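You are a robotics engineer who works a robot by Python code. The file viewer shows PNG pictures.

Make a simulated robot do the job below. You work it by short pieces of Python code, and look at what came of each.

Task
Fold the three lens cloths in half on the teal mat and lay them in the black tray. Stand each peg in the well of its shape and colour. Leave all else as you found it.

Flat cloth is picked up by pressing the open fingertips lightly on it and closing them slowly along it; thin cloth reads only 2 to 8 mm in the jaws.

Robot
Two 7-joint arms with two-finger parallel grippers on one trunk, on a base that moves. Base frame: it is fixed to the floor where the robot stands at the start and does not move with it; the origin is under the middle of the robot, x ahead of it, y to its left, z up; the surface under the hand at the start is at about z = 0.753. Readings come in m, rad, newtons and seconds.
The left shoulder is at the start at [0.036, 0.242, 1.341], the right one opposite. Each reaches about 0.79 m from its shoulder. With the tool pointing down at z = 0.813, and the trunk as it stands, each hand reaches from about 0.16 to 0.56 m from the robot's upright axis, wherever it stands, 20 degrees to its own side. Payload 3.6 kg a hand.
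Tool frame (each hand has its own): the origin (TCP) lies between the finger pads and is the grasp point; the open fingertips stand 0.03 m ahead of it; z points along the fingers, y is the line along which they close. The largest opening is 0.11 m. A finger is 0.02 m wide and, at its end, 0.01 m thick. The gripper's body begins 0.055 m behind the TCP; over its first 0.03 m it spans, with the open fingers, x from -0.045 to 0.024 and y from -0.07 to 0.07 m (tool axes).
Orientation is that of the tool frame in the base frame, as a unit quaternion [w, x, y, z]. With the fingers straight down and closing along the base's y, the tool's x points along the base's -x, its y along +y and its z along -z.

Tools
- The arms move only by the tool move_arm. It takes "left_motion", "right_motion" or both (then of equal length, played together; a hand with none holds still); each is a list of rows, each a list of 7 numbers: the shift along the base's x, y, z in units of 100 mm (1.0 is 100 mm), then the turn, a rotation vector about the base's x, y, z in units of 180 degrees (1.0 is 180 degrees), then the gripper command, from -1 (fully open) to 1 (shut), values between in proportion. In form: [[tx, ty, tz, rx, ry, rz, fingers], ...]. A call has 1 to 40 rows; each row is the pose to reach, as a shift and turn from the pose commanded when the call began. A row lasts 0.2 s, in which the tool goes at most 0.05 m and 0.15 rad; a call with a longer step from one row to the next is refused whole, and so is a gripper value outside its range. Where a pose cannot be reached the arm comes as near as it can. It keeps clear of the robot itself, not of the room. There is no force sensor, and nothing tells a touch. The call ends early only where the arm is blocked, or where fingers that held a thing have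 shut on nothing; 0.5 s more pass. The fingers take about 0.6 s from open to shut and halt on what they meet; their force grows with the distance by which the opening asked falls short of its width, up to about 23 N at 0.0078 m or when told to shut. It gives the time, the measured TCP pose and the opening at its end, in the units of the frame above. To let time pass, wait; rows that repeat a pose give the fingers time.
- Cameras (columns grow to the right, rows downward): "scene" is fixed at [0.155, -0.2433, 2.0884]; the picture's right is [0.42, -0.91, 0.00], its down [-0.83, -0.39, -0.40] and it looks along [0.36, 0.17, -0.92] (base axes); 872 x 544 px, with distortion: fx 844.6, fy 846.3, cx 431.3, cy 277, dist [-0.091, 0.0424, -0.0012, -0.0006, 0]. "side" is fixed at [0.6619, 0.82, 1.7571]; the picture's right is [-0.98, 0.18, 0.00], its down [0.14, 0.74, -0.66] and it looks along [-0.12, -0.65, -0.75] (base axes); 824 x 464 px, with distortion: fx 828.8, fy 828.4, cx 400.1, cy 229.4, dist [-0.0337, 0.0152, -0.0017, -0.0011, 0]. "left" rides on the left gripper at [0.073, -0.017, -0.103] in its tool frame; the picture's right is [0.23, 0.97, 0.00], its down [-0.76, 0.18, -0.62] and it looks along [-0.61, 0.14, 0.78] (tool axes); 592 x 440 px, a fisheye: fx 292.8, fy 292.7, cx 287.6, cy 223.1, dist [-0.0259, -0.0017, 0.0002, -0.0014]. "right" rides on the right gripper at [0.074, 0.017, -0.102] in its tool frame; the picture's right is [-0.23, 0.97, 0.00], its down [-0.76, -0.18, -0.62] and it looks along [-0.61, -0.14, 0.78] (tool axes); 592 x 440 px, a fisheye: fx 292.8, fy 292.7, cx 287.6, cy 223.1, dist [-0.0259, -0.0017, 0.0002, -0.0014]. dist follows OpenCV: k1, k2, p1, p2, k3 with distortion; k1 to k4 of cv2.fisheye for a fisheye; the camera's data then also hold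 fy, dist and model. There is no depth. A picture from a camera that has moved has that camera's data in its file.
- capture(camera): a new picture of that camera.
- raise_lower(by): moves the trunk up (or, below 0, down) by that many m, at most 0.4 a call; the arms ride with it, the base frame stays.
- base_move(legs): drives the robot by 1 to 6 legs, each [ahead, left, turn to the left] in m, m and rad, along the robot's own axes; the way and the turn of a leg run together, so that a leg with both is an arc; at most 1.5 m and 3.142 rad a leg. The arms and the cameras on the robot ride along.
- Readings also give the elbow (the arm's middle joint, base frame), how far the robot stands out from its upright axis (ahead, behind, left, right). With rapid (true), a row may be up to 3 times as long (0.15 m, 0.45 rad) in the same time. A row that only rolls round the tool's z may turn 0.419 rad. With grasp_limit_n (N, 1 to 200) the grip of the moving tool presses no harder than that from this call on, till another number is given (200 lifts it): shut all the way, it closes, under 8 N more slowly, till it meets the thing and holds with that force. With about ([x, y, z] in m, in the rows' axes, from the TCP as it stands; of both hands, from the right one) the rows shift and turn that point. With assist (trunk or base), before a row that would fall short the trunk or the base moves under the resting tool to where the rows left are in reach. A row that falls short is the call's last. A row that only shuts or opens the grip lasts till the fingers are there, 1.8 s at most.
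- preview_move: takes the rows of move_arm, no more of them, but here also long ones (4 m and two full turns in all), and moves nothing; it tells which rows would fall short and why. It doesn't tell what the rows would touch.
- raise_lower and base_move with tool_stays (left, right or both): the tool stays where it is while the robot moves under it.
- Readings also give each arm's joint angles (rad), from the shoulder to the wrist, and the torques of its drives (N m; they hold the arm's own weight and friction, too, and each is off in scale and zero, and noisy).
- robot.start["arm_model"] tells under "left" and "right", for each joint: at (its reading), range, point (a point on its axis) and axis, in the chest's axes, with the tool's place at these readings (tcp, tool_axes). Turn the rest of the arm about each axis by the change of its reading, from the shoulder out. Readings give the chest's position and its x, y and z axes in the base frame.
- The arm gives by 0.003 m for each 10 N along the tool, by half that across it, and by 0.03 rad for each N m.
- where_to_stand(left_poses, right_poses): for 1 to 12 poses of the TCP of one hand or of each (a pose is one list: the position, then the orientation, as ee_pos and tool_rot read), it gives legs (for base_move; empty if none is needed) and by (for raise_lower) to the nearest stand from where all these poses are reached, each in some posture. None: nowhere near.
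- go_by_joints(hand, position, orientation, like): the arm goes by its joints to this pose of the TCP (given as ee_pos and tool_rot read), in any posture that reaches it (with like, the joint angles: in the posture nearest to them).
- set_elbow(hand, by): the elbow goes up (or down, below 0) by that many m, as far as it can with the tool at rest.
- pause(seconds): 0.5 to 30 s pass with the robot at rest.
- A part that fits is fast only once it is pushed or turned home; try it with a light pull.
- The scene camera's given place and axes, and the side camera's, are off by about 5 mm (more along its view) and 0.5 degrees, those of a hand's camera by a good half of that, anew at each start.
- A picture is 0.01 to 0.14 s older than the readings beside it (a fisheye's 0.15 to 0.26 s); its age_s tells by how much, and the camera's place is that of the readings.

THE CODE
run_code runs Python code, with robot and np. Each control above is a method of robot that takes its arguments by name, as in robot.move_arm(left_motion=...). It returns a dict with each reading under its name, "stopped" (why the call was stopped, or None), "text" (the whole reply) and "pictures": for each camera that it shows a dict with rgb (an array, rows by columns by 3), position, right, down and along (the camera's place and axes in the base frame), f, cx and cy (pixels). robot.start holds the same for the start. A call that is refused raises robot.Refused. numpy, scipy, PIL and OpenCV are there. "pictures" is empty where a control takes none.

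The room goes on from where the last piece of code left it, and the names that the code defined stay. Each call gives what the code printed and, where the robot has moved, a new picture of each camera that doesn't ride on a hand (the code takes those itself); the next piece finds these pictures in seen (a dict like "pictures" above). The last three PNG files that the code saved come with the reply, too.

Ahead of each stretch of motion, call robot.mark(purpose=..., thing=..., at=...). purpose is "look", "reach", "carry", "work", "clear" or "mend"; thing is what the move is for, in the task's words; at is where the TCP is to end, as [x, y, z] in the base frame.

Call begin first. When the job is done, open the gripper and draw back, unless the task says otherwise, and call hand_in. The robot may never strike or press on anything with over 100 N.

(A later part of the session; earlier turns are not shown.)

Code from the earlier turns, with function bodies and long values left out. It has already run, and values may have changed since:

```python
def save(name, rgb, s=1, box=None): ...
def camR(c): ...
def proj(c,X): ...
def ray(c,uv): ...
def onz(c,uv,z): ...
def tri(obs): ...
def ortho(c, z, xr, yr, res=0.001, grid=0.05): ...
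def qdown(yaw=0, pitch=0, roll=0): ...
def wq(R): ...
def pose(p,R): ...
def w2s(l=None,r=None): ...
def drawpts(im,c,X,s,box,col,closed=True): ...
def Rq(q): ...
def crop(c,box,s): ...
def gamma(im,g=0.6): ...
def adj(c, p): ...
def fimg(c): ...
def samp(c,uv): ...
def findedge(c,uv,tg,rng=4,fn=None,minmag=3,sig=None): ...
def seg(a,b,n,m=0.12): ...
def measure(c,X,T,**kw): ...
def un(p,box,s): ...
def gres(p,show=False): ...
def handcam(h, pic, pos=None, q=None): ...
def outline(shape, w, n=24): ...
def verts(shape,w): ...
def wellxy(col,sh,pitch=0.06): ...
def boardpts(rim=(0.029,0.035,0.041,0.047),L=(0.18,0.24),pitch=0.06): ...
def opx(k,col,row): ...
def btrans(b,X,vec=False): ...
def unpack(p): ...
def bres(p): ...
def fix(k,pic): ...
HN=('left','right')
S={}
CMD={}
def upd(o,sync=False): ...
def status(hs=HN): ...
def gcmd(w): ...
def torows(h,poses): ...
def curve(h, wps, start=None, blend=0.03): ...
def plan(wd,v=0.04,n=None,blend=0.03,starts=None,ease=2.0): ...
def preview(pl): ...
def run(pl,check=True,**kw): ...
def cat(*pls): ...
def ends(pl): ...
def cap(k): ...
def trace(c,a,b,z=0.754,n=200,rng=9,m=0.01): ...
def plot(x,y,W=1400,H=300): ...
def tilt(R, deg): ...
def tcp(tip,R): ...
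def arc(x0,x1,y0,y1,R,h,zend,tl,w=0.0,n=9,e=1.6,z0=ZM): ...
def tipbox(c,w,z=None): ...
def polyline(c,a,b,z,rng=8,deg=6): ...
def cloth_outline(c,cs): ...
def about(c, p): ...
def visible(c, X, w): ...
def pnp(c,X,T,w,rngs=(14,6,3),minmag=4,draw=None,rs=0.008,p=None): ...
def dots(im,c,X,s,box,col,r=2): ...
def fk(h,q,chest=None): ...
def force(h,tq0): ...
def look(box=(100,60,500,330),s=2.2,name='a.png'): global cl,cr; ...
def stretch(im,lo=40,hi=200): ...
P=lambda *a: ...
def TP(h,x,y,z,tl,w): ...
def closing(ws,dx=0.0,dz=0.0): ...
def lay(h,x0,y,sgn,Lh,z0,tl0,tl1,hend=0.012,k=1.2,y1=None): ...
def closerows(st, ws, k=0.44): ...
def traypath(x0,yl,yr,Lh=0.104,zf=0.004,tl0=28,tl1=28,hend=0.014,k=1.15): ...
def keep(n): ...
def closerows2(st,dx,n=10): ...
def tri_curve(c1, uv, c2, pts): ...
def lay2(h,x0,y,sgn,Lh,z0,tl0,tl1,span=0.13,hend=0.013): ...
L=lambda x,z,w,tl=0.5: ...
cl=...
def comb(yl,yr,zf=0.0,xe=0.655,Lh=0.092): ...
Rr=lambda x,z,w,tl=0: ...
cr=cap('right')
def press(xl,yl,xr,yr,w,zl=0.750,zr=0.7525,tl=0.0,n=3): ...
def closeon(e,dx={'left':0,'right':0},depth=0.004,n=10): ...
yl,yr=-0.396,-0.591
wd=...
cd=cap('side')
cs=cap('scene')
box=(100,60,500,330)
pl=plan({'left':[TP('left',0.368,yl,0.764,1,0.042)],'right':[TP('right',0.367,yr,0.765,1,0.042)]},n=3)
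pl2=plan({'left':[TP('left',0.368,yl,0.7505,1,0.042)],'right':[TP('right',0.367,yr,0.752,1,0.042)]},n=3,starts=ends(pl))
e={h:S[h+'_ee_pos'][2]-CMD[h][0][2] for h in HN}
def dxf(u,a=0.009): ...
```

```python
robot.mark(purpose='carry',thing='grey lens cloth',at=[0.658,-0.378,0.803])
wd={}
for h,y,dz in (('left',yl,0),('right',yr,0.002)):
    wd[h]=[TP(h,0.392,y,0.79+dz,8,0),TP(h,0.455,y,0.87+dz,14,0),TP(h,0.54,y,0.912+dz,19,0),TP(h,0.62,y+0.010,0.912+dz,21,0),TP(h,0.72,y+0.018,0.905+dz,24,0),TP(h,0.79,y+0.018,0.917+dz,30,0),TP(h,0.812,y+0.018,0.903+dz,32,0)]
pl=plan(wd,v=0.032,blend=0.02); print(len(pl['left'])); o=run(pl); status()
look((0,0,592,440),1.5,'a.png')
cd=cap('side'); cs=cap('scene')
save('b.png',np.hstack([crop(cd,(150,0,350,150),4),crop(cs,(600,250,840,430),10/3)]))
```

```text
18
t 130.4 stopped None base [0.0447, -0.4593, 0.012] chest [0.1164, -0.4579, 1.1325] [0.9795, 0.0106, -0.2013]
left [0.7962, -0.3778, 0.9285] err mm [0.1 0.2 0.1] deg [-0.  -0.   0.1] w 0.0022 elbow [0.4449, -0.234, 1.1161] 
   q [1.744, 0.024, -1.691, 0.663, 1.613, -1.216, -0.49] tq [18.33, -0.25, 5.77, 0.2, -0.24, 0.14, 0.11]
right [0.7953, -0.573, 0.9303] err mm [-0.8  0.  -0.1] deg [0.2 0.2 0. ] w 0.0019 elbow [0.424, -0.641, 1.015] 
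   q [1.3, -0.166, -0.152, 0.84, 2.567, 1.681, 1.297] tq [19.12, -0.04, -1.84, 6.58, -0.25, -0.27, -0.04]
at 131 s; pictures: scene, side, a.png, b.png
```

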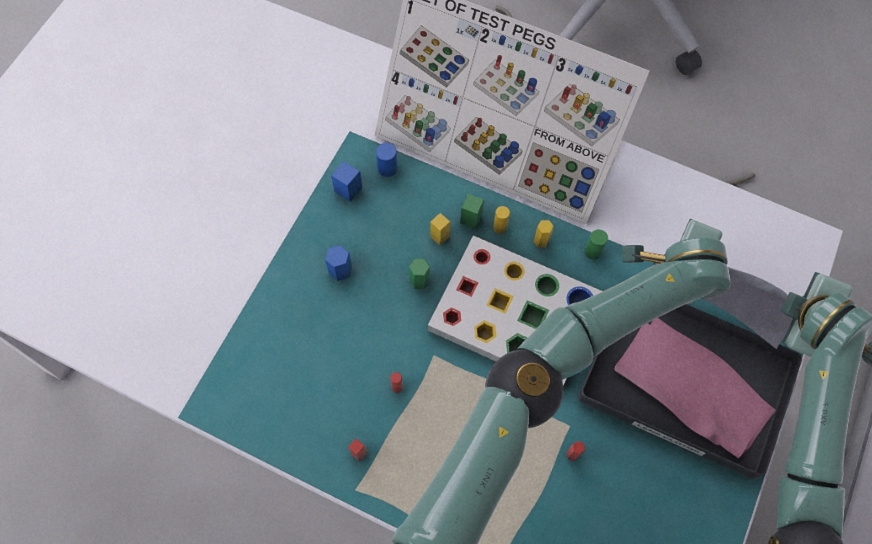

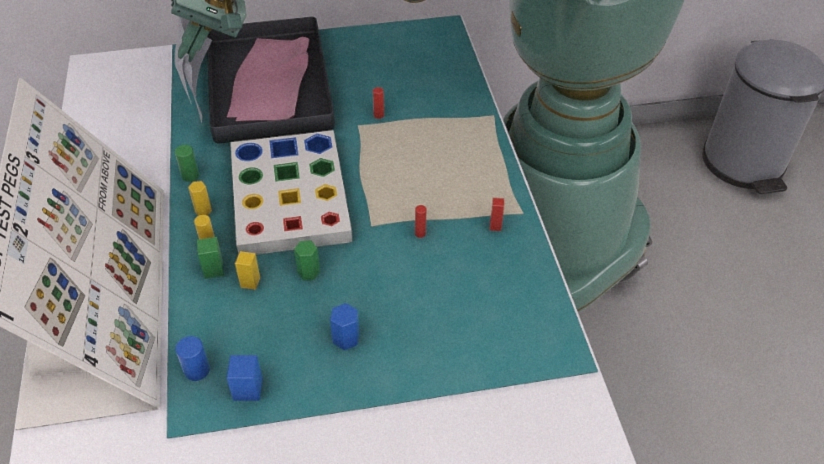

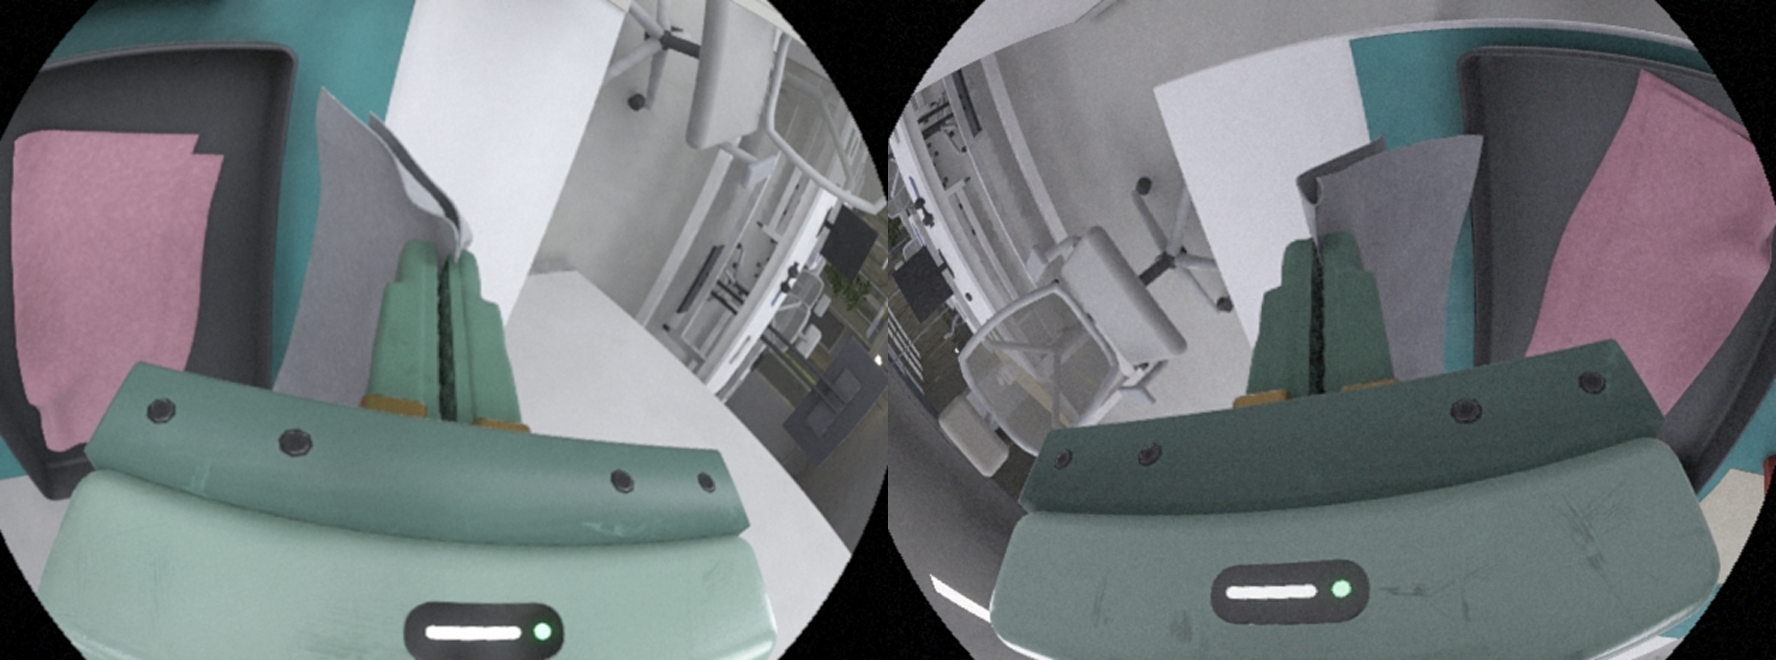

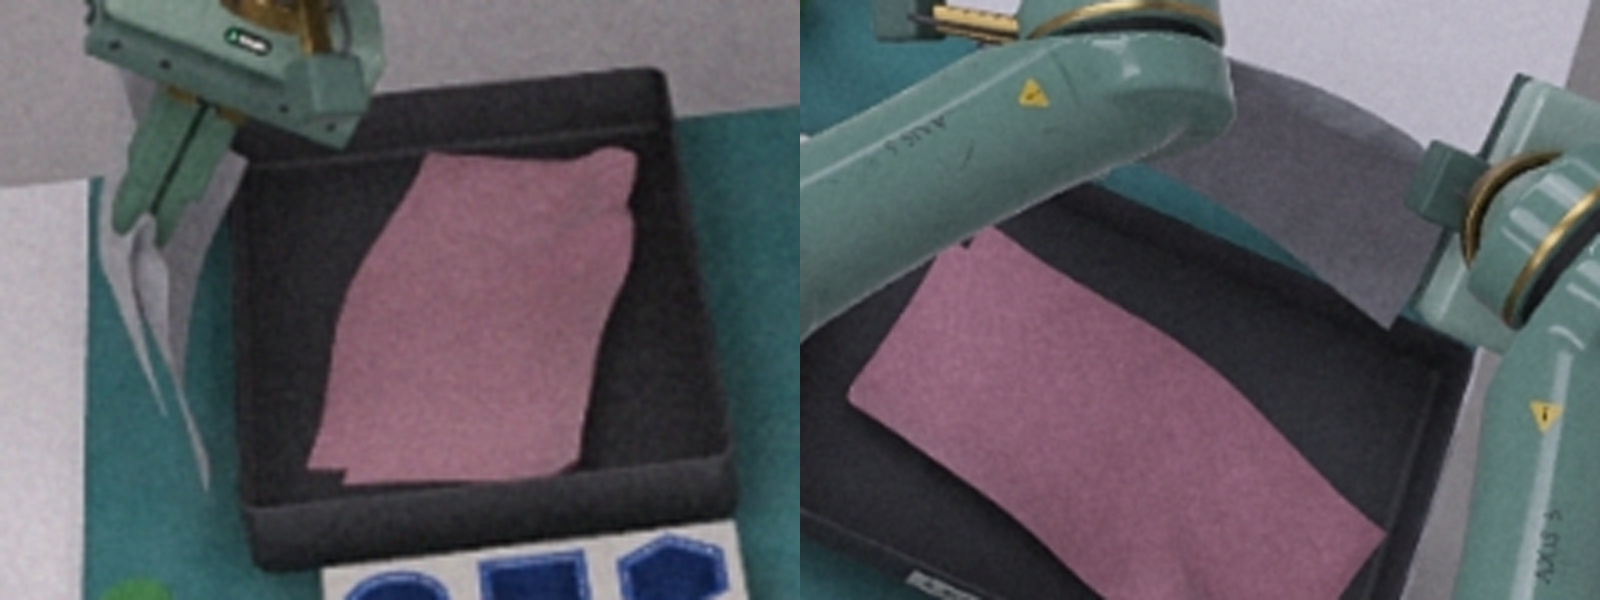

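```python
sd=lambda x,y:np.array([150+x/4,y/4]); sc=lambda x,y:np.array([600+(x-800)*0.3,250+y*0.3])
print('R lead',tri([(cr,np.array([(1483-888)/1.5,135/1.5])),(cs,sc(1390,328)),(cd,sd(247,160))]))
print('L lead',tri([(cl,np.array([323/1.5,87/1.5])),(cd,sd(207,490))]))
print('L trail',tri([(cl,np.array([372/1.5,113/1.5])),(cd,sd(166,413))]))
print('R trail ray',[ (cr['position']+ray(cr,np.array([(1384-888)/1.5,137/1.5]))[0]*t).round(3) for t in (0.2,0.21,0.22,0.23)])
```

```text
R lead (array([ 0.78047958, -0.58591396,  0.79060764]), [array([-0.2, -0.6]), array([-0.6,  0.2]), array([-0.2, -0.3])])
L lead (array([ 0.80531473, -0.33692082,  0.79275483]), [array([-0.4, -0.1]), array([-0.2, -0. ])])
L trail (array([ 0.81465834, -0.3408123 ,  0.83431124]), [array([0.6, 0.3]), array([0.2, 0.1])])
R trail ray [array([ 0.815, -0.596,  0.835]), array([ 0.819, -0.594,  0.826]), array([ 0.823, -0.592,  0.817]), array([ 0.828, -0.589,  0.809])]
at 131 s; pictures: none, as the robot has not moved
```

```python
ims=[cap('side') for _ in range(4)]
av=dict(ims[0]); av['rgb']=np.mean([i['rgb'] for i in ims],0).astype(np.uint8)
save('a.png',stretch(crop(av,(165,25,235,135),9)))
save('b.png',np.hstack([stretch(crop(cl,(180,40,340,200),5.5)),stretch(crop(cr,(250,60,410,220),5.5))]))
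print(cl['position'],cr['position'])
```

```text
[ 0.73043024 -0.30505795  1.00115035] [ 0.72808729 -0.6448318   1.00848842]
at 131 s; pictures: a.png, b.png
```

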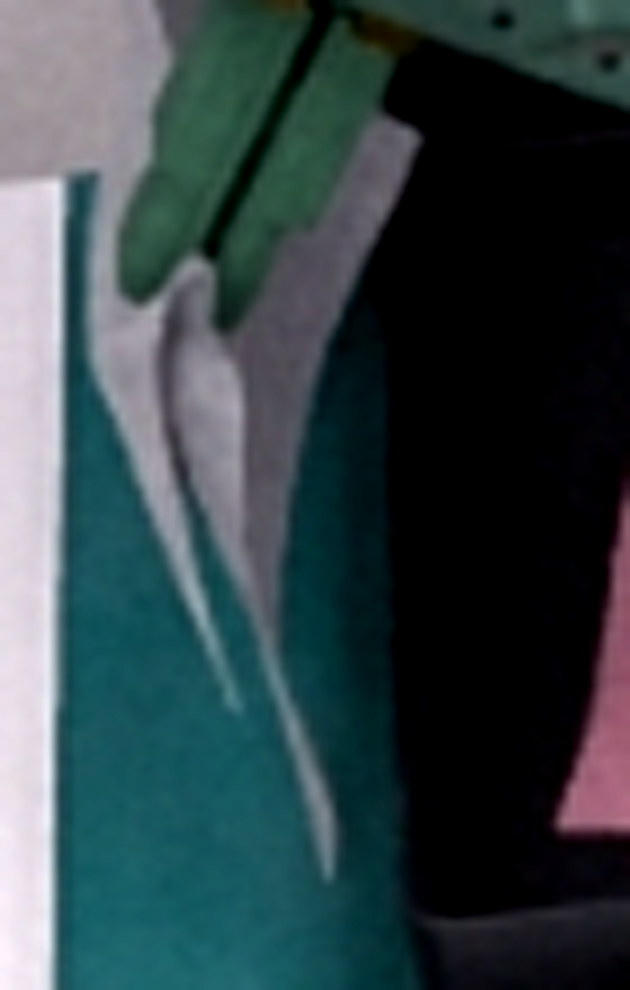

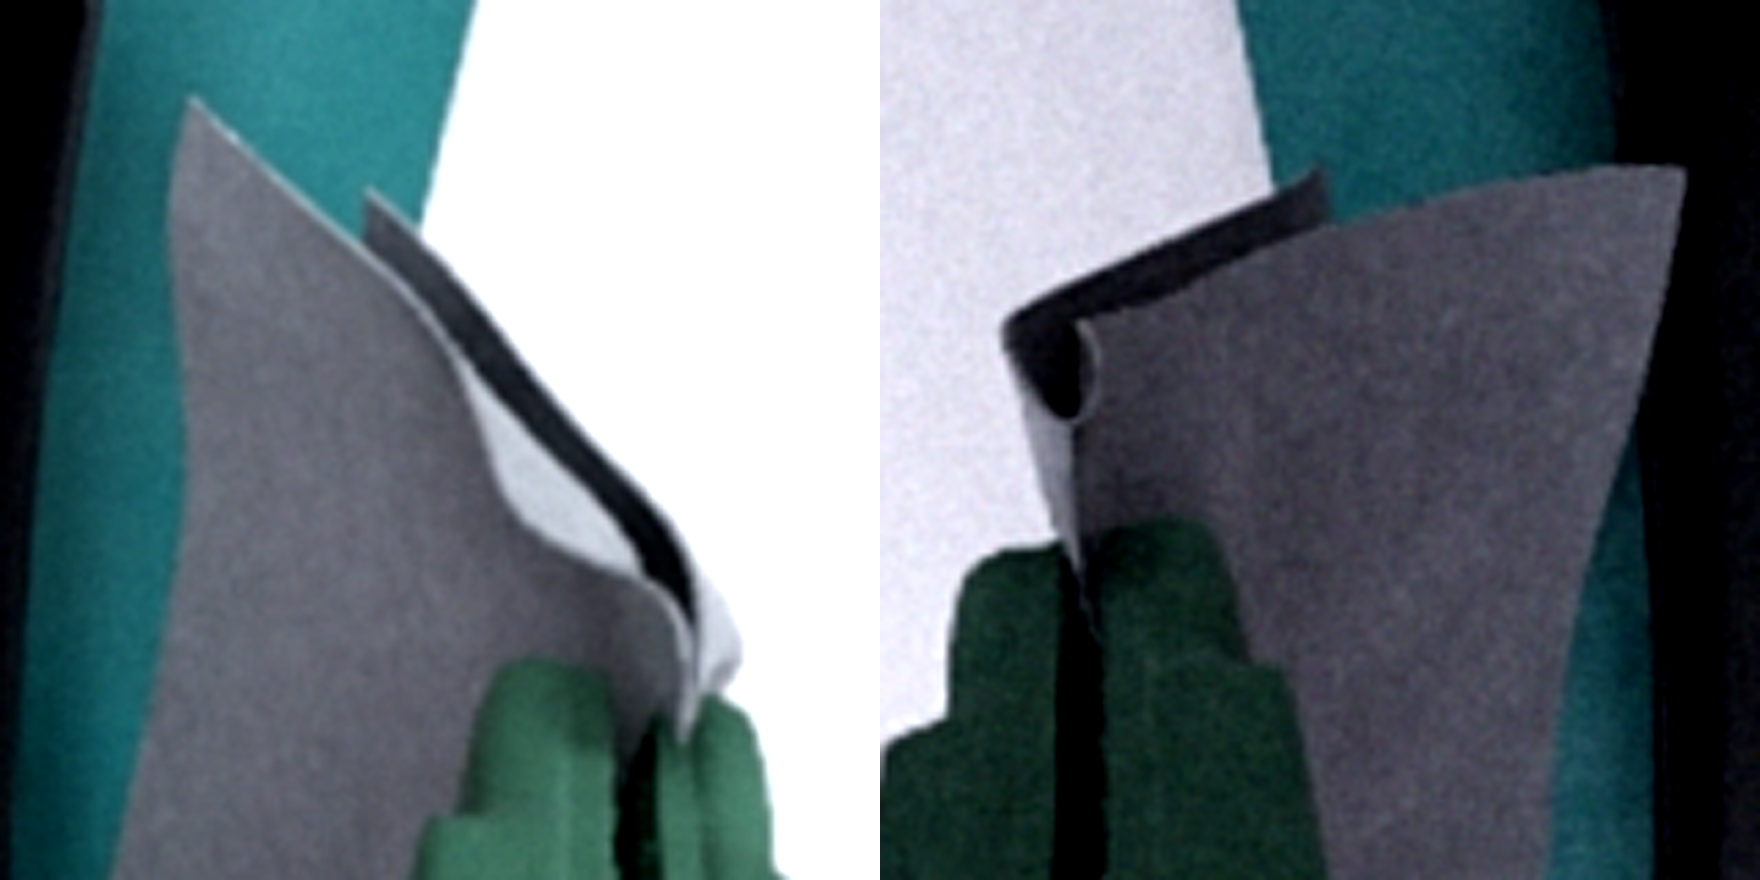

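```python
def back(x0,tl0,tle,zc=0.94):
    wd={}
    for h,y,dz in (('left',yl-0.003,0),('right',yr-0.003,0.0015)):
        wd[h]=[TP(h,0.795,y+0.02,0.928+dz,30,0),TP(h,0.70,y+0.012,0.932+dz,24,0),TP(h,0.56,y,0.93+dz,22,0),TP(h,0.47,y,0.915+dz,19,0),TP(h,x0,y,0.888+dz,tl0,0)]
    p1=plan(wd,v=0.036,blend=0.02)
    wd={}
    for h,y,dz in (('left',yl-0.003,0),('right',yr-0.003,0.0015)):
        wd[h]=[TP(h,x0+dx,y,z+dz,tl0+(tle-tl0)*u,0) for dx,z,u in ((0.008,0.868,0.1),(0.028,0.842,0.3),(0.058,0.812,0.55),(0.085,0.788,0.8),(0.11,0.766,1))]
    p2=plan(wd,v=0.016,blend=0.01,starts=ends(p1))
    return p1,p2
for x0,tl0,tle in ((0.39,12,-5),(0.395,15,-5),(0.40,12,0),(0.41,14,0)):
    p1,p2=back(x0,tl0,tle); print(x0,tl0,tle,len(p1['left']),len(p2['left']),preview(cat(p1,p2))[:300])
```

```text
0.39 12 -5 14 13 right hand would fall short: row 12, 13, 14, 15, 16 (row 12: joint 5, 6 at its end (1 is at the shoulder); short by 0.023 m and 0.035 rad; another posture of the arm reaches the last pose; with assist the robot looks for a place from which the rows are in reach)
0.395 15 -5 14 13 right hand would fall short: row 12, 13, 14, 15 (row 12: joint 5, 6 at its end (1 is at the shoulder); short by 0.012 m and 0.017 rad; another posture of the arm reaches the last pose; with assist the robot looks for a place from which the rows are in reach)
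0.4 12 0 14 13 right hand would fall short: row 12, 13, 14, 15 (row 12: joint 5, 6 at its end (1 is at the shoulder); short by 0.02 m and 0.035 rad; another posture of the arm reaches the last pose; with assist the robot looks for a place from which the rows are in reach)
0.41 14 0 14 13 right hand would fall short: row 13, 14 (row 13: joint 5, 6 at its end (1 is at the shoulder); short by 0.027 m and 0.035 rad; another posture of the arm reaches the last pose; with assist the robot looks for a place from which the rows are in reach)
at 131 s; pictures: scene, side
```

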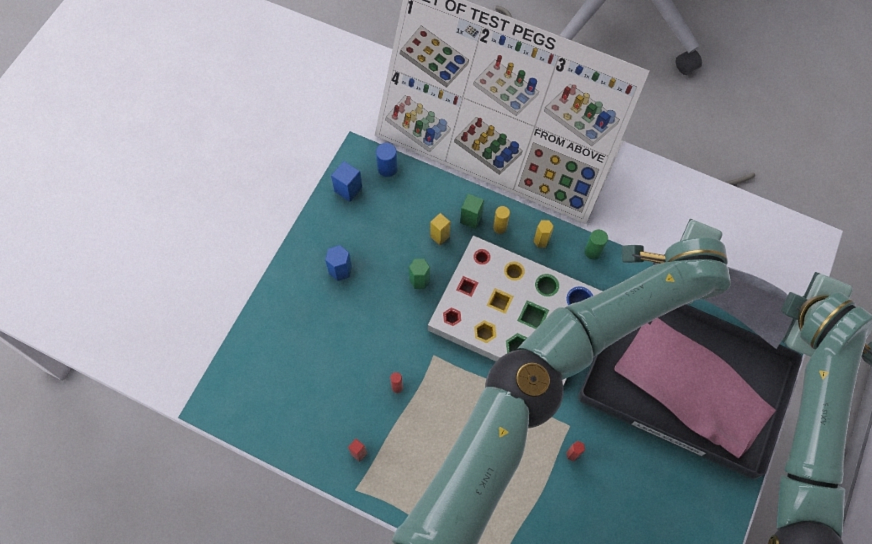

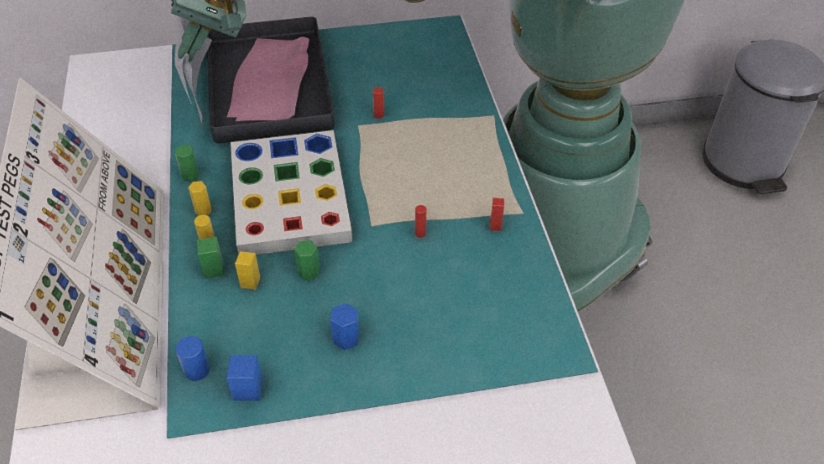

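```python
def back(x0,tl0,tle,z47=0.90,xe=0.505,tlm=23):
    wd={}
    for h,y,dz in (('left',yl-0.005,0),('right',yr-0.005,0.0015)):
        wd[h]=[TP(h,0.795,y+0.022,0.928+dz,30,0),TP(h,0.70,y+0.012,0.932+dz,26,0),TP(h,0.56,y,0.925+dz,24,0),TP(h,0.47,y,z47+dz,tlm,0),TP(h,x0,y,0.882+dz,tl0,0)]
    p1=plan(wd,v=0.036,blend=0.02)
    wd={}
    for h,y,dz in (('left',yl-0.005,0),('right',yr-0.005,0.0015)):
        wd[h]=[TP(h,x0+(xe-x0)*dx,y,z+dz,tl0+(tle-tl0)*u,0) for dx,z,u in ((0.07,0.866,0.05),(0.25,0.842,0.25),(0.53,0.812,0.55),(0.77,0.788,0.8),(1,0.766,1))]
    p2=plan(wd,v=0.016,blend=0.01,starts=ends(p1))
    return p1,p2
for a in ((0.41,20,0),(0.40,18,0),(0.41,17,-3),(0.42,20,-3),(0.40,22,-3)):
    p1,p2=back(*a); print(a,len(p1['left']),len(p2['left']),preview(cat(p1,p2))[:200])
```

```text
(0.41, 20, 0) 14 12 right hand would fall short: row 13, 14, 15, 16 (row 13: joint 4, 6 at its end (1 is at the shoulder); short by 0.014 m and 0.0 rad; another posture of the arm reaches the last pose; with assist the r
(0.4, 18, 0) 14 12 right hand would fall short: row 13, 14, 15, 16 (row 13: joint 4, 6 at its end (1 is at the shoulder); short by 0.02 m and 0.017 rad; another posture of the arm reaches the last pose; with assist the 
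(0.41, 17, -3) 14 12 right hand would fall short: row 14, 15 (row 14: joint 4, 6 at its end (1 is at the shoulder); short by 0.013 m and 0.017 rad; another posture of the arm reaches the last pose; with assist the robot l
(0.42, 20, -3) 13 12 right hand would fall short: row 13, 14 (row 13: joint 4, 6 at its end (1 is at the shoulder); short by 0.013 m and 0.017 rad; another posture of the arm reaches the last pose; with assist the robot l
(0.4, 22, -3) 14 12 right hand would fall short: row 13, 14, 15, 16 (row 13: joint 4, 6 at its end (1 is at the shoulder); short by 0.029 m and 0.0 rad; another posture of the arm reaches the last pose; with assist the r
at 131 s; pictures: scene, side
```

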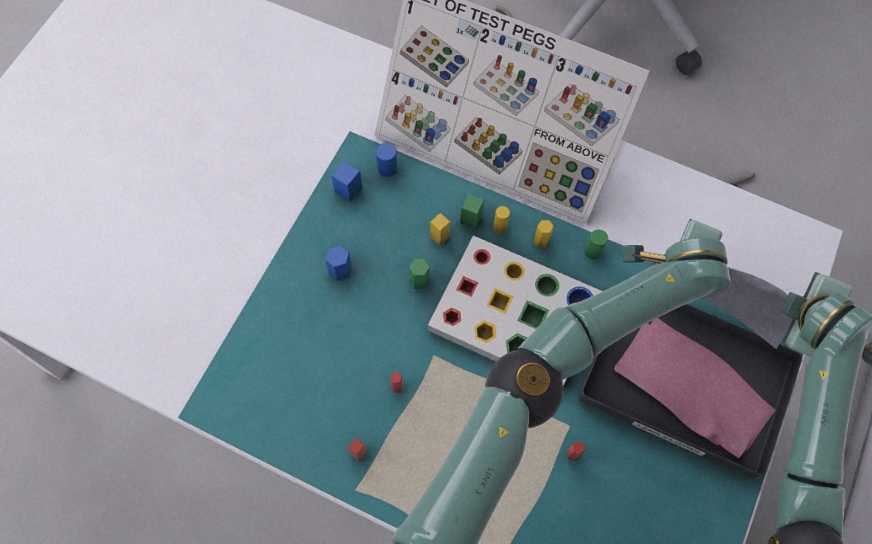

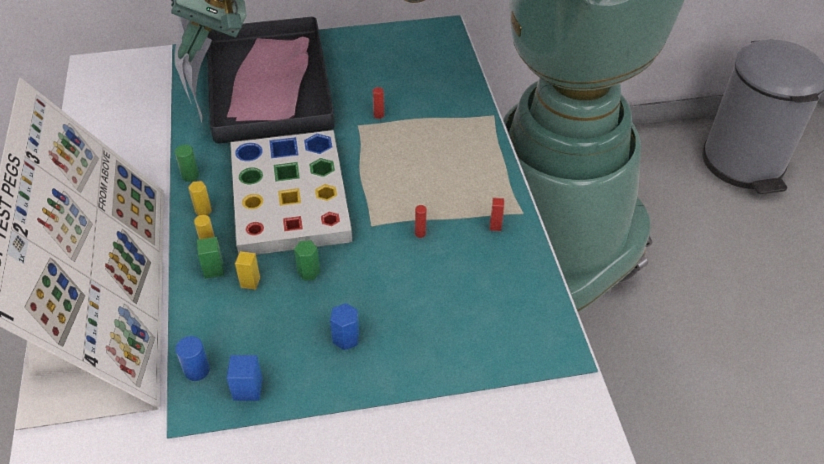

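```python
robot.mark(purpose='mend',thing='grey lens cloth',at=[0.505,-0.40,0.796])
o=robot.raise_lower(by=0.06); upd(o,True); print(o['text'][:400]); status()
def back(x0,tl0,tle,z47=0.92,xe=0.505,tlm=18):
    wd={}
    for h,y,dz in (('left',yl-0.004,0),('right',yr-0.004,0.0015)):
        wd[h]=[TP(h,0.70,y+0.012,0.95+dz,25,0),TP(h,0.56,y,0.94+dz,21,0),TP(h,0.46,y,z47+dz,tlm,0),TP(h,x0,y,0.886+dz,tl0,0)]
    p1=plan(wd,v=0.036,blend=0.02)
    wd={}
    for h,y,dz in (('left',yl-0.004,0),('right',yr-0.004,0.0015)):
        wd[h]=[TP(h,x0+(xe-x0)*dx,y,z+dz,tl0+(tle-tl0)*u,0) for dx,z,u in ((0.07,0.868,0.05),(0.25,0.842,0.25),(0.53,0.812,0.55),(0.77,0.788,0.8),(1,0.766,1))]
    p2=plan(wd,v=0.016,blend=0.01,starts=ends(p1))
    return p1,p2
for a in ((0.385,10,-8,0.92,0.495),(0.39,12,-5,0.92,0.50),(0.40,12,0,0.92,0.505)):
    p1,p2=back(*a); print(a,len(p1['left']),len(p2['left']),preview(cat(p1,p2))[:200])
```

```text
clock: 132.4
left_ee_pos: [0.7964, -0.3778, 0.9725]
left_tool_rot: [0.194, 0.68, 0.679, 0.196]
left_gripper_width: 0.0022
left_joint angles: [1.667, -0.131, -1.644, 0.319, 1.66, -1.169, -0.721]
left_joint torques: [19.06, -0.69, 3.78, 0.39, -0.18, 0.11, 0.1]
left_elbow: [0.4222, -0.2818, 1.1561]
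left hand out of reach, approached as far as the arm can: row 1
right_ee_pos: [0.7964, -0.5729, 0.9737]
t 132.4 stopped None base [0.0447, -0.4593, 0.012] chest [0.1006, -0.4579, 1.1788] [0.9877, 0.0107, -0.1561]
left [0.7964, -0.3778, 0.9725] err mm [0. 0. 0.] deg [0. 0. 0.] w 0.0022 elbow [0.4222, -0.2818, 1.1561] 
   q [1.667, -0.131, -1.644, 0.319, 1.66, -1.169, -0.721] tq [19.06, -0.69, 3.78, 0.39, -0.18, 0.11, 0.1]
right [0.7964, -0.5729, 0.9737] err mm [0. 0. 0.] deg [0. 0. 0.] w 0.0019 elbow [0.4159, -0.6381, 1.0899] 
   q [1.349, -0.175, -0.129, 0.632, 2.625, 1.534, 1.358] tq [20.64, -0.39, -2.06, 6.91, -0.23, -0.21, -0.02]
(0.385, 10, -8, 0.92, 0.495) 14 13 every row is in reach
(0.39, 12, -5, 0.92, 0.5) 14 13 every row is in reach
(0.4, 12, 0, 0.92, 0.505) 14 12 every row is in reach
at 134 s; pictures: scene, side
```

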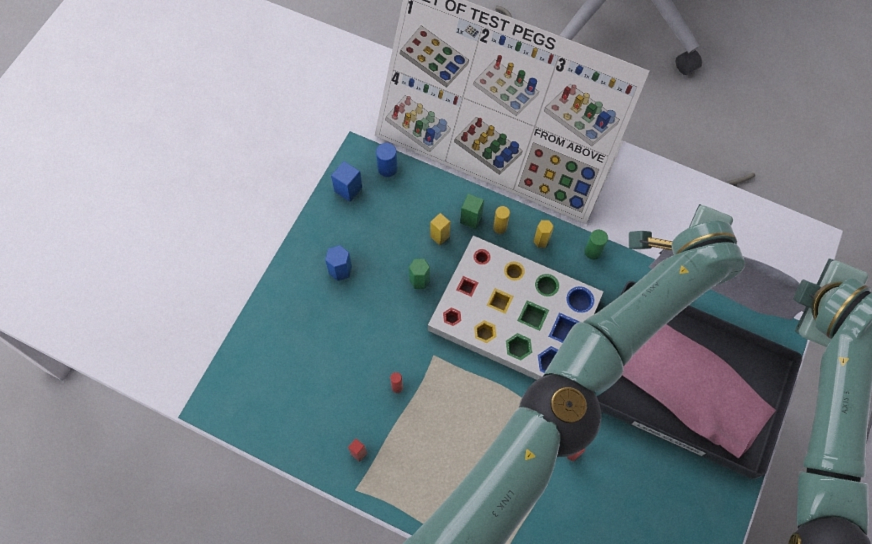

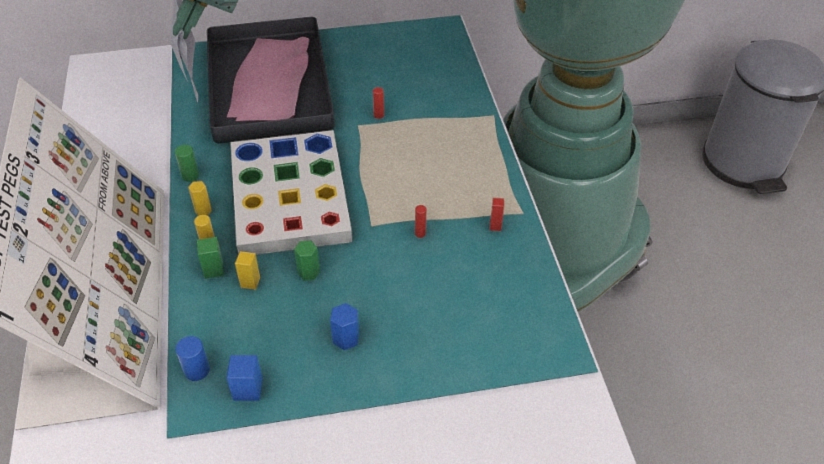

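```python
p1,p2=back(0.385,10,-8,0.925,0.497)
run(p1); status()
look((0,0,592,440),1.5,'a.png')
cd=cap('side'); cs=cap('scene')
save('b.png',np.hstack([crop(cd,(320,0,520,150),4),crop(cs,(540,394,740,544),4)]))
```

```text
t 137.1 stopped None base [0.0447, -0.4593, 0.012] chest [0.1, -0.4582, 1.1777] [0.9877, 0.0107, -0.156]
left [0.3788, -0.4005, 0.9179] err mm [-1.  -0.5  2.4] deg [-0.  -0.1  0.1] w 0.0022 elbow [0.4192, -0.1411, 1.2099] 
   q [1.88, 0.318, -1.97, 2.29, 1.721, -1.525, 0.887] tq [10.63, 0.44, 7.89, 0.66, 0.27, -0.38, 0.07]
right [0.3784, -0.5956, 0.9195] err mm [-1.4 -0.6  2.5] deg [ 0.  -0.2 -0.2] w 0.0019 elbow [0.3121, -0.853, 0.979] 
   q [0.864, 0.599, -1.0, 2.466, 2.723, 2.88, 1.71] tq [8.9, 2.21, 2.34, 2.68, -0.26, 0.08, -0.11]
at 138 s; pictures: scene, side, a.png, b.png
```

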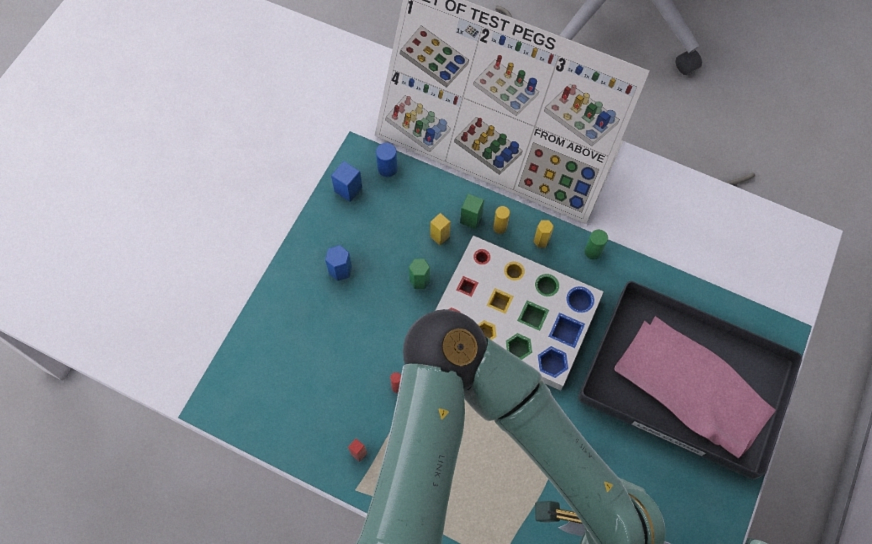

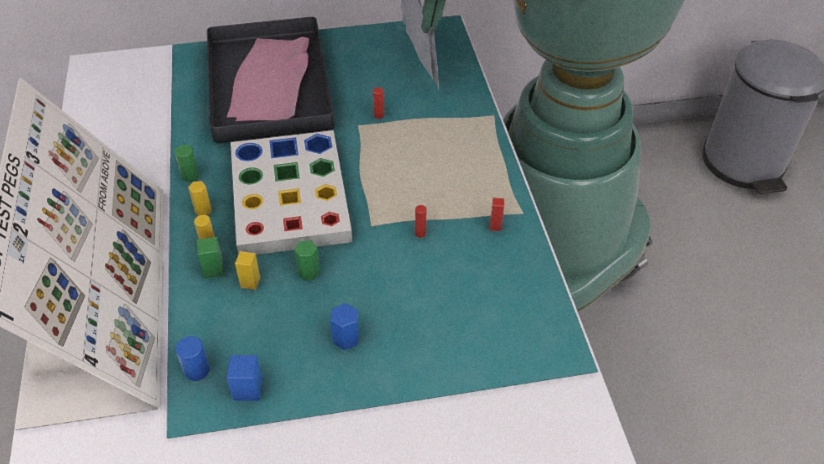

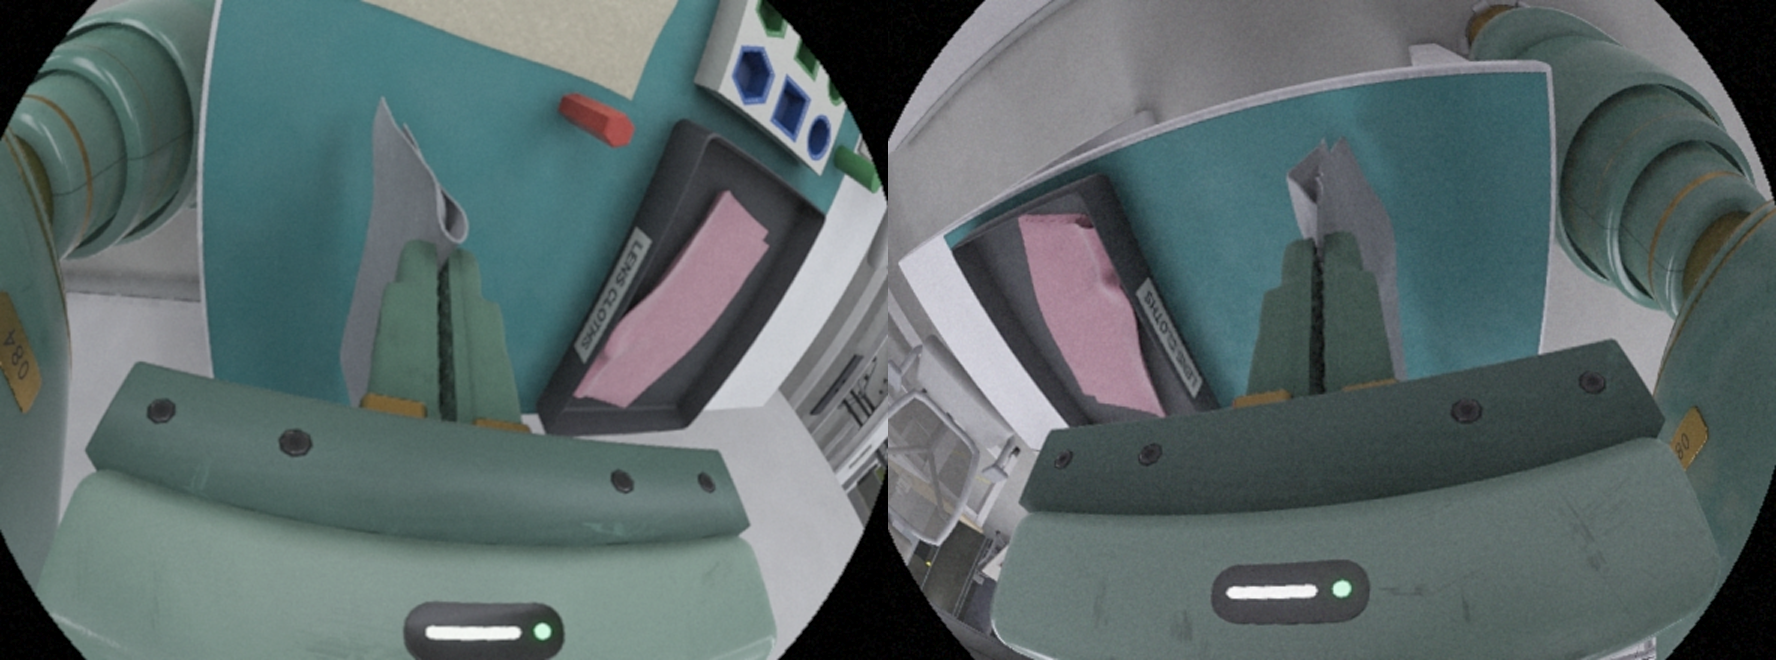

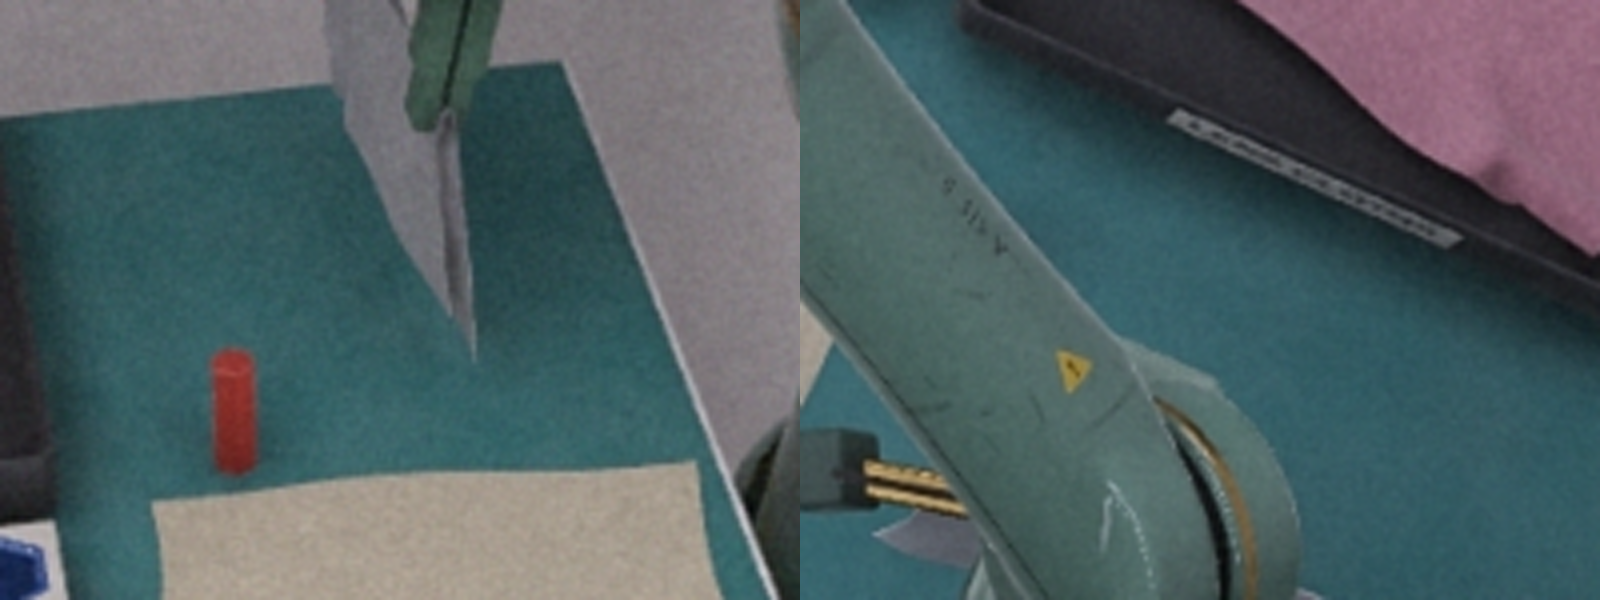

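```python
run(p2); status()
look((0,0,592,440),1.5,'a.png')
cd=cap('side'); cs=cap('scene')
save('b.png',np.hstack([crop(cd,(320,0,520,150),4),crop(cs,(540,394,740,544),4)]))
```

```text
t 141.4 stopped None base [0.0447, -0.4593, 0.012] chest [0.0998, -0.4582, 1.1785] [0.9878, 0.0107, -0.1555]
left [0.5003, -0.4004, 0.797] err mm [-0.9 -0.4  1.3] deg [-0.2  0.   0.3] w 0.0022 elbow [0.4159, -0.1592, 1.1041] 
   q [1.524, 0.26, -1.909, 1.454, 1.958, -1.429, 0.038] tq [14.72, -1.1, 8.92, 1.36, 0.21, 0.0, 0.18]
right [0.4997, -0.5952, 0.7993] err mm [-1.5 -0.2  2.1] deg [ 0.1 -0.1 -0. ] w 0.0019 elbow [0.297, -0.7621, 0.924] 
   q [0.688, 0.264, -0.648, 1.614, 2.686, 2.628, 1.203] tq [12.33, 1.27, 1.15, 5.63, -0.06, 0.32, -0.02]
at 141 s; pictures: scene, side, a.png, b.png
```

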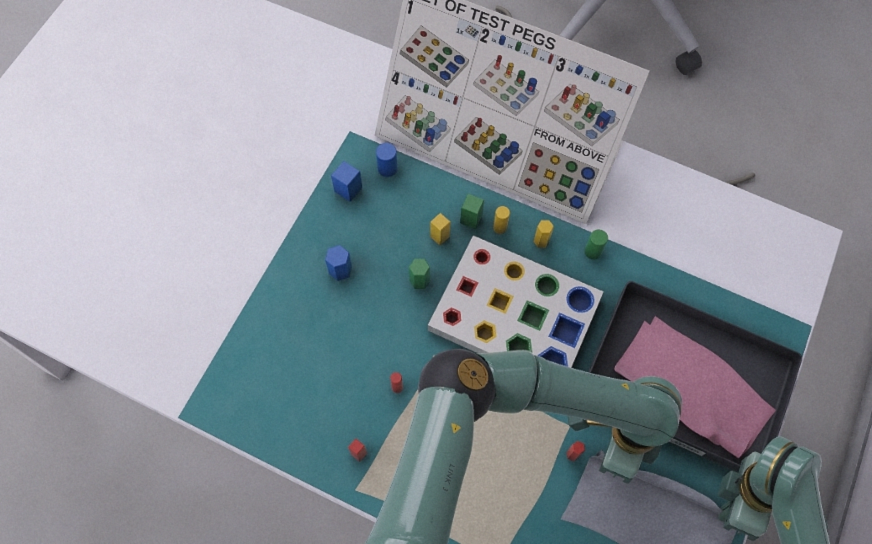

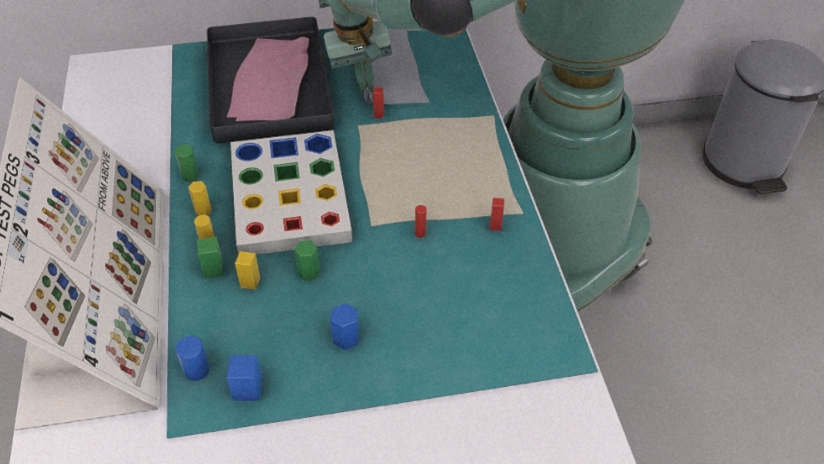

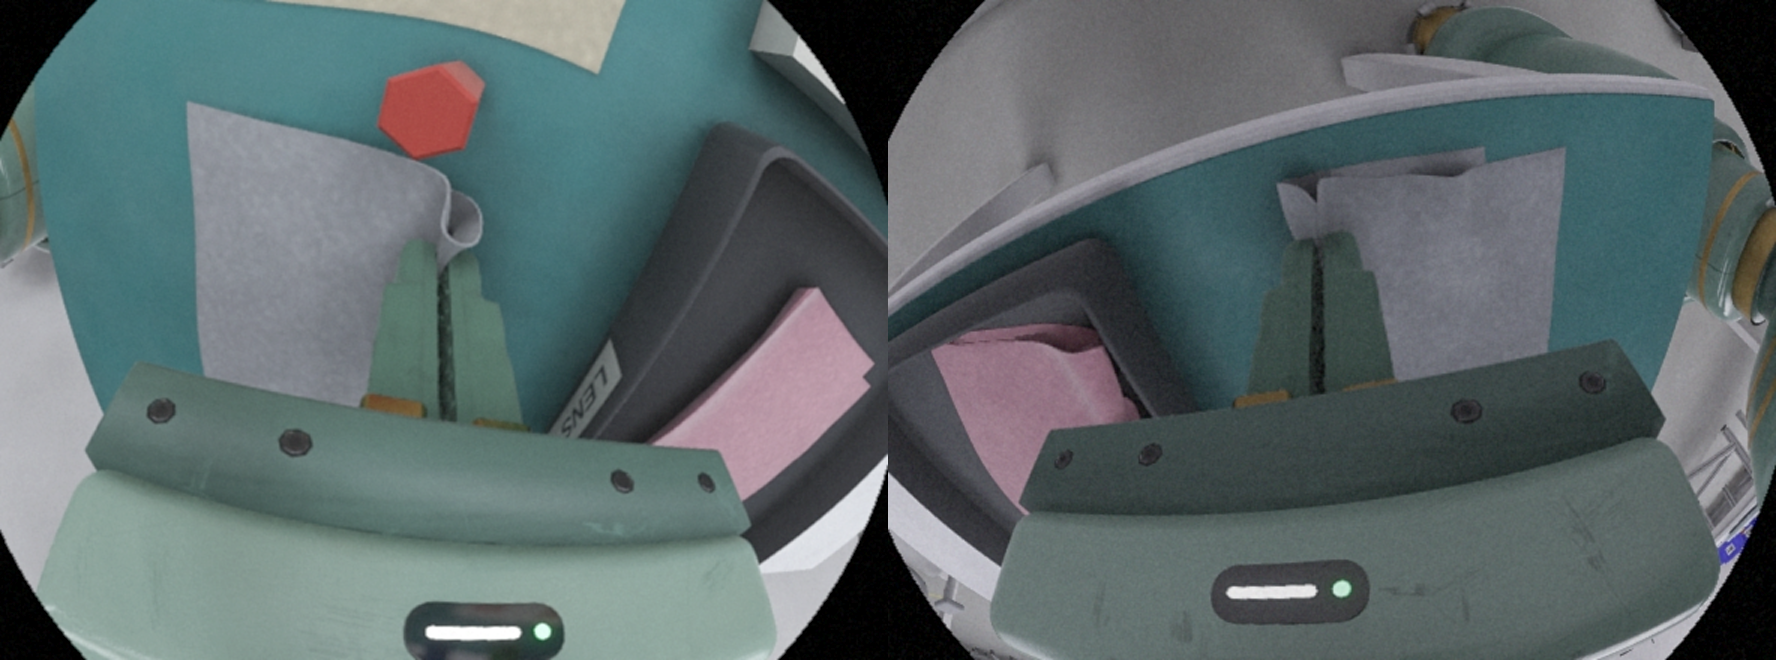

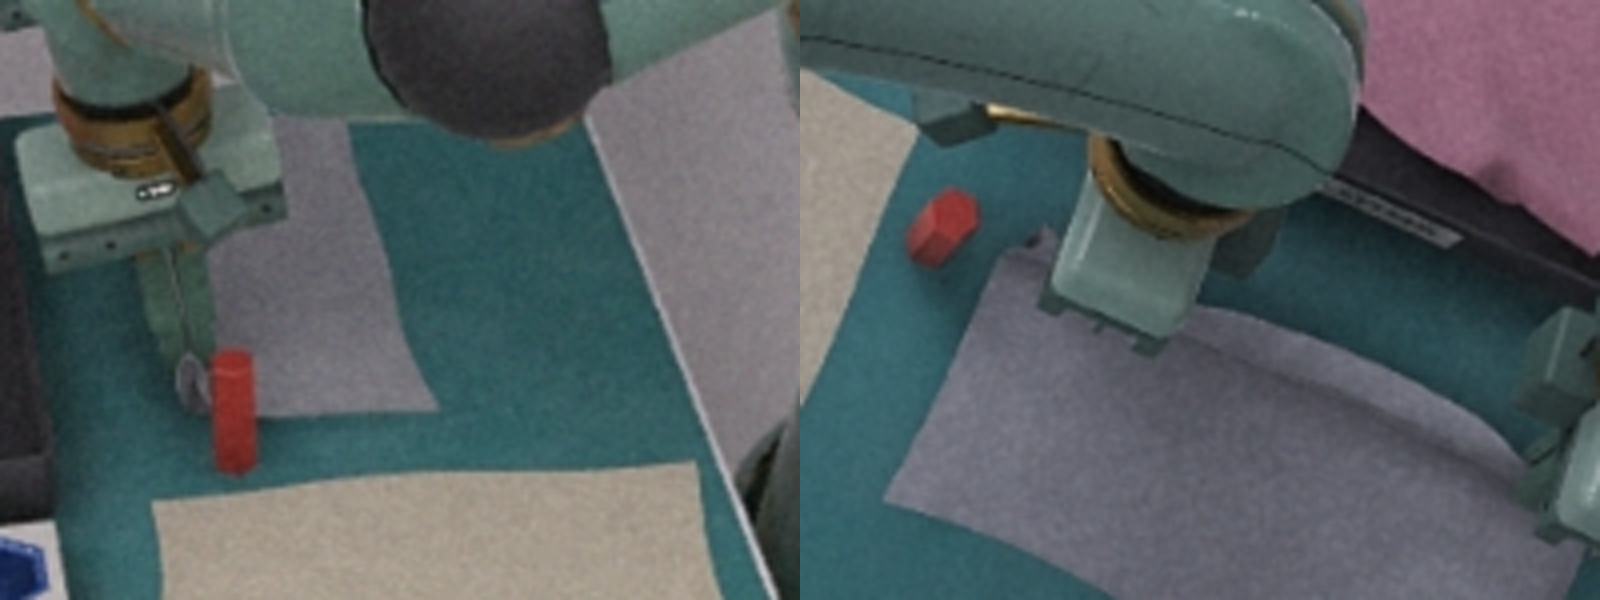

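```python
keep('grey_lay2')
print('top L',onz(cl,np.array([187/1.5,101/1.5]),0.755),'top R',onz(cr,np.array([(1565-888)/1.5,149/1.5]),0.755),'bot R',onz(cr,np.array([(1484-888)/1.5,148/1.5]),0.754))
yl,yr=-0.400,-0.595
wd={h:[TP(h,0.511,y,0.766+dz,-6,0.020),TP(h,0.526,y,0.767+dz,-3,0.038),TP(h,0.524,y,0.778+dz,-2,0.038),TP(h,0.515,y,0.788+dz,-1,0.038)] for h,y,dz in (('left',yl,0),('right',yr,0.0015))}
pl=plan(wd,n=8,blend=0.004); o=run(pl); status()
look((100,60,500,330),2.2,'a.png')
cd=cap('side'); cs=cap('scene')
save('b.png',np.hstack([crop(cd,(320,0,520,150),4),crop(cs,(540,394,740,544),4)]))
```

```text
top L [ 0.38895848 -0.36010078  0.755     ] top R [ 0.38671624 -0.61333751  0.755     ] bot R [ 0.42539441 -0.61822555  0.754     ]
t 143.2 stopped None base [0.0447, -0.4593, 0.012] chest [0.0998, -0.4582, 1.1784] [0.9878, 0.0107, -0.1555]
left [0.5146, -0.3996, 0.8197] err mm [-0.9  0.4  1.7] deg [-0.3  0.1  0.2] w 0.0372 elbow [0.4179, -0.151, 1.1209] 
   q [1.58, 0.288, -1.909, 1.543, 1.854, -1.407, 0.12] tq [14.25, -0.98, 9.34, 0.43, 0.23, -0.14, 0.0]
right [0.5142, -0.5952, 0.8216] err mm [-1.3 -0.2  2.1] deg [ 0.1  0.1 -0. ] w 0.0369 elbow [0.2979, -0.7631, 0.925] 
   q [0.689, 0.265, -0.625, 1.696, 2.63, 2.609, 1.211] tq [13.07, 0.87, 1.21, 5.16, 0.05, 0.34, -0.11]
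at 143 s; pictures: scene, side, a.png, b.png
```

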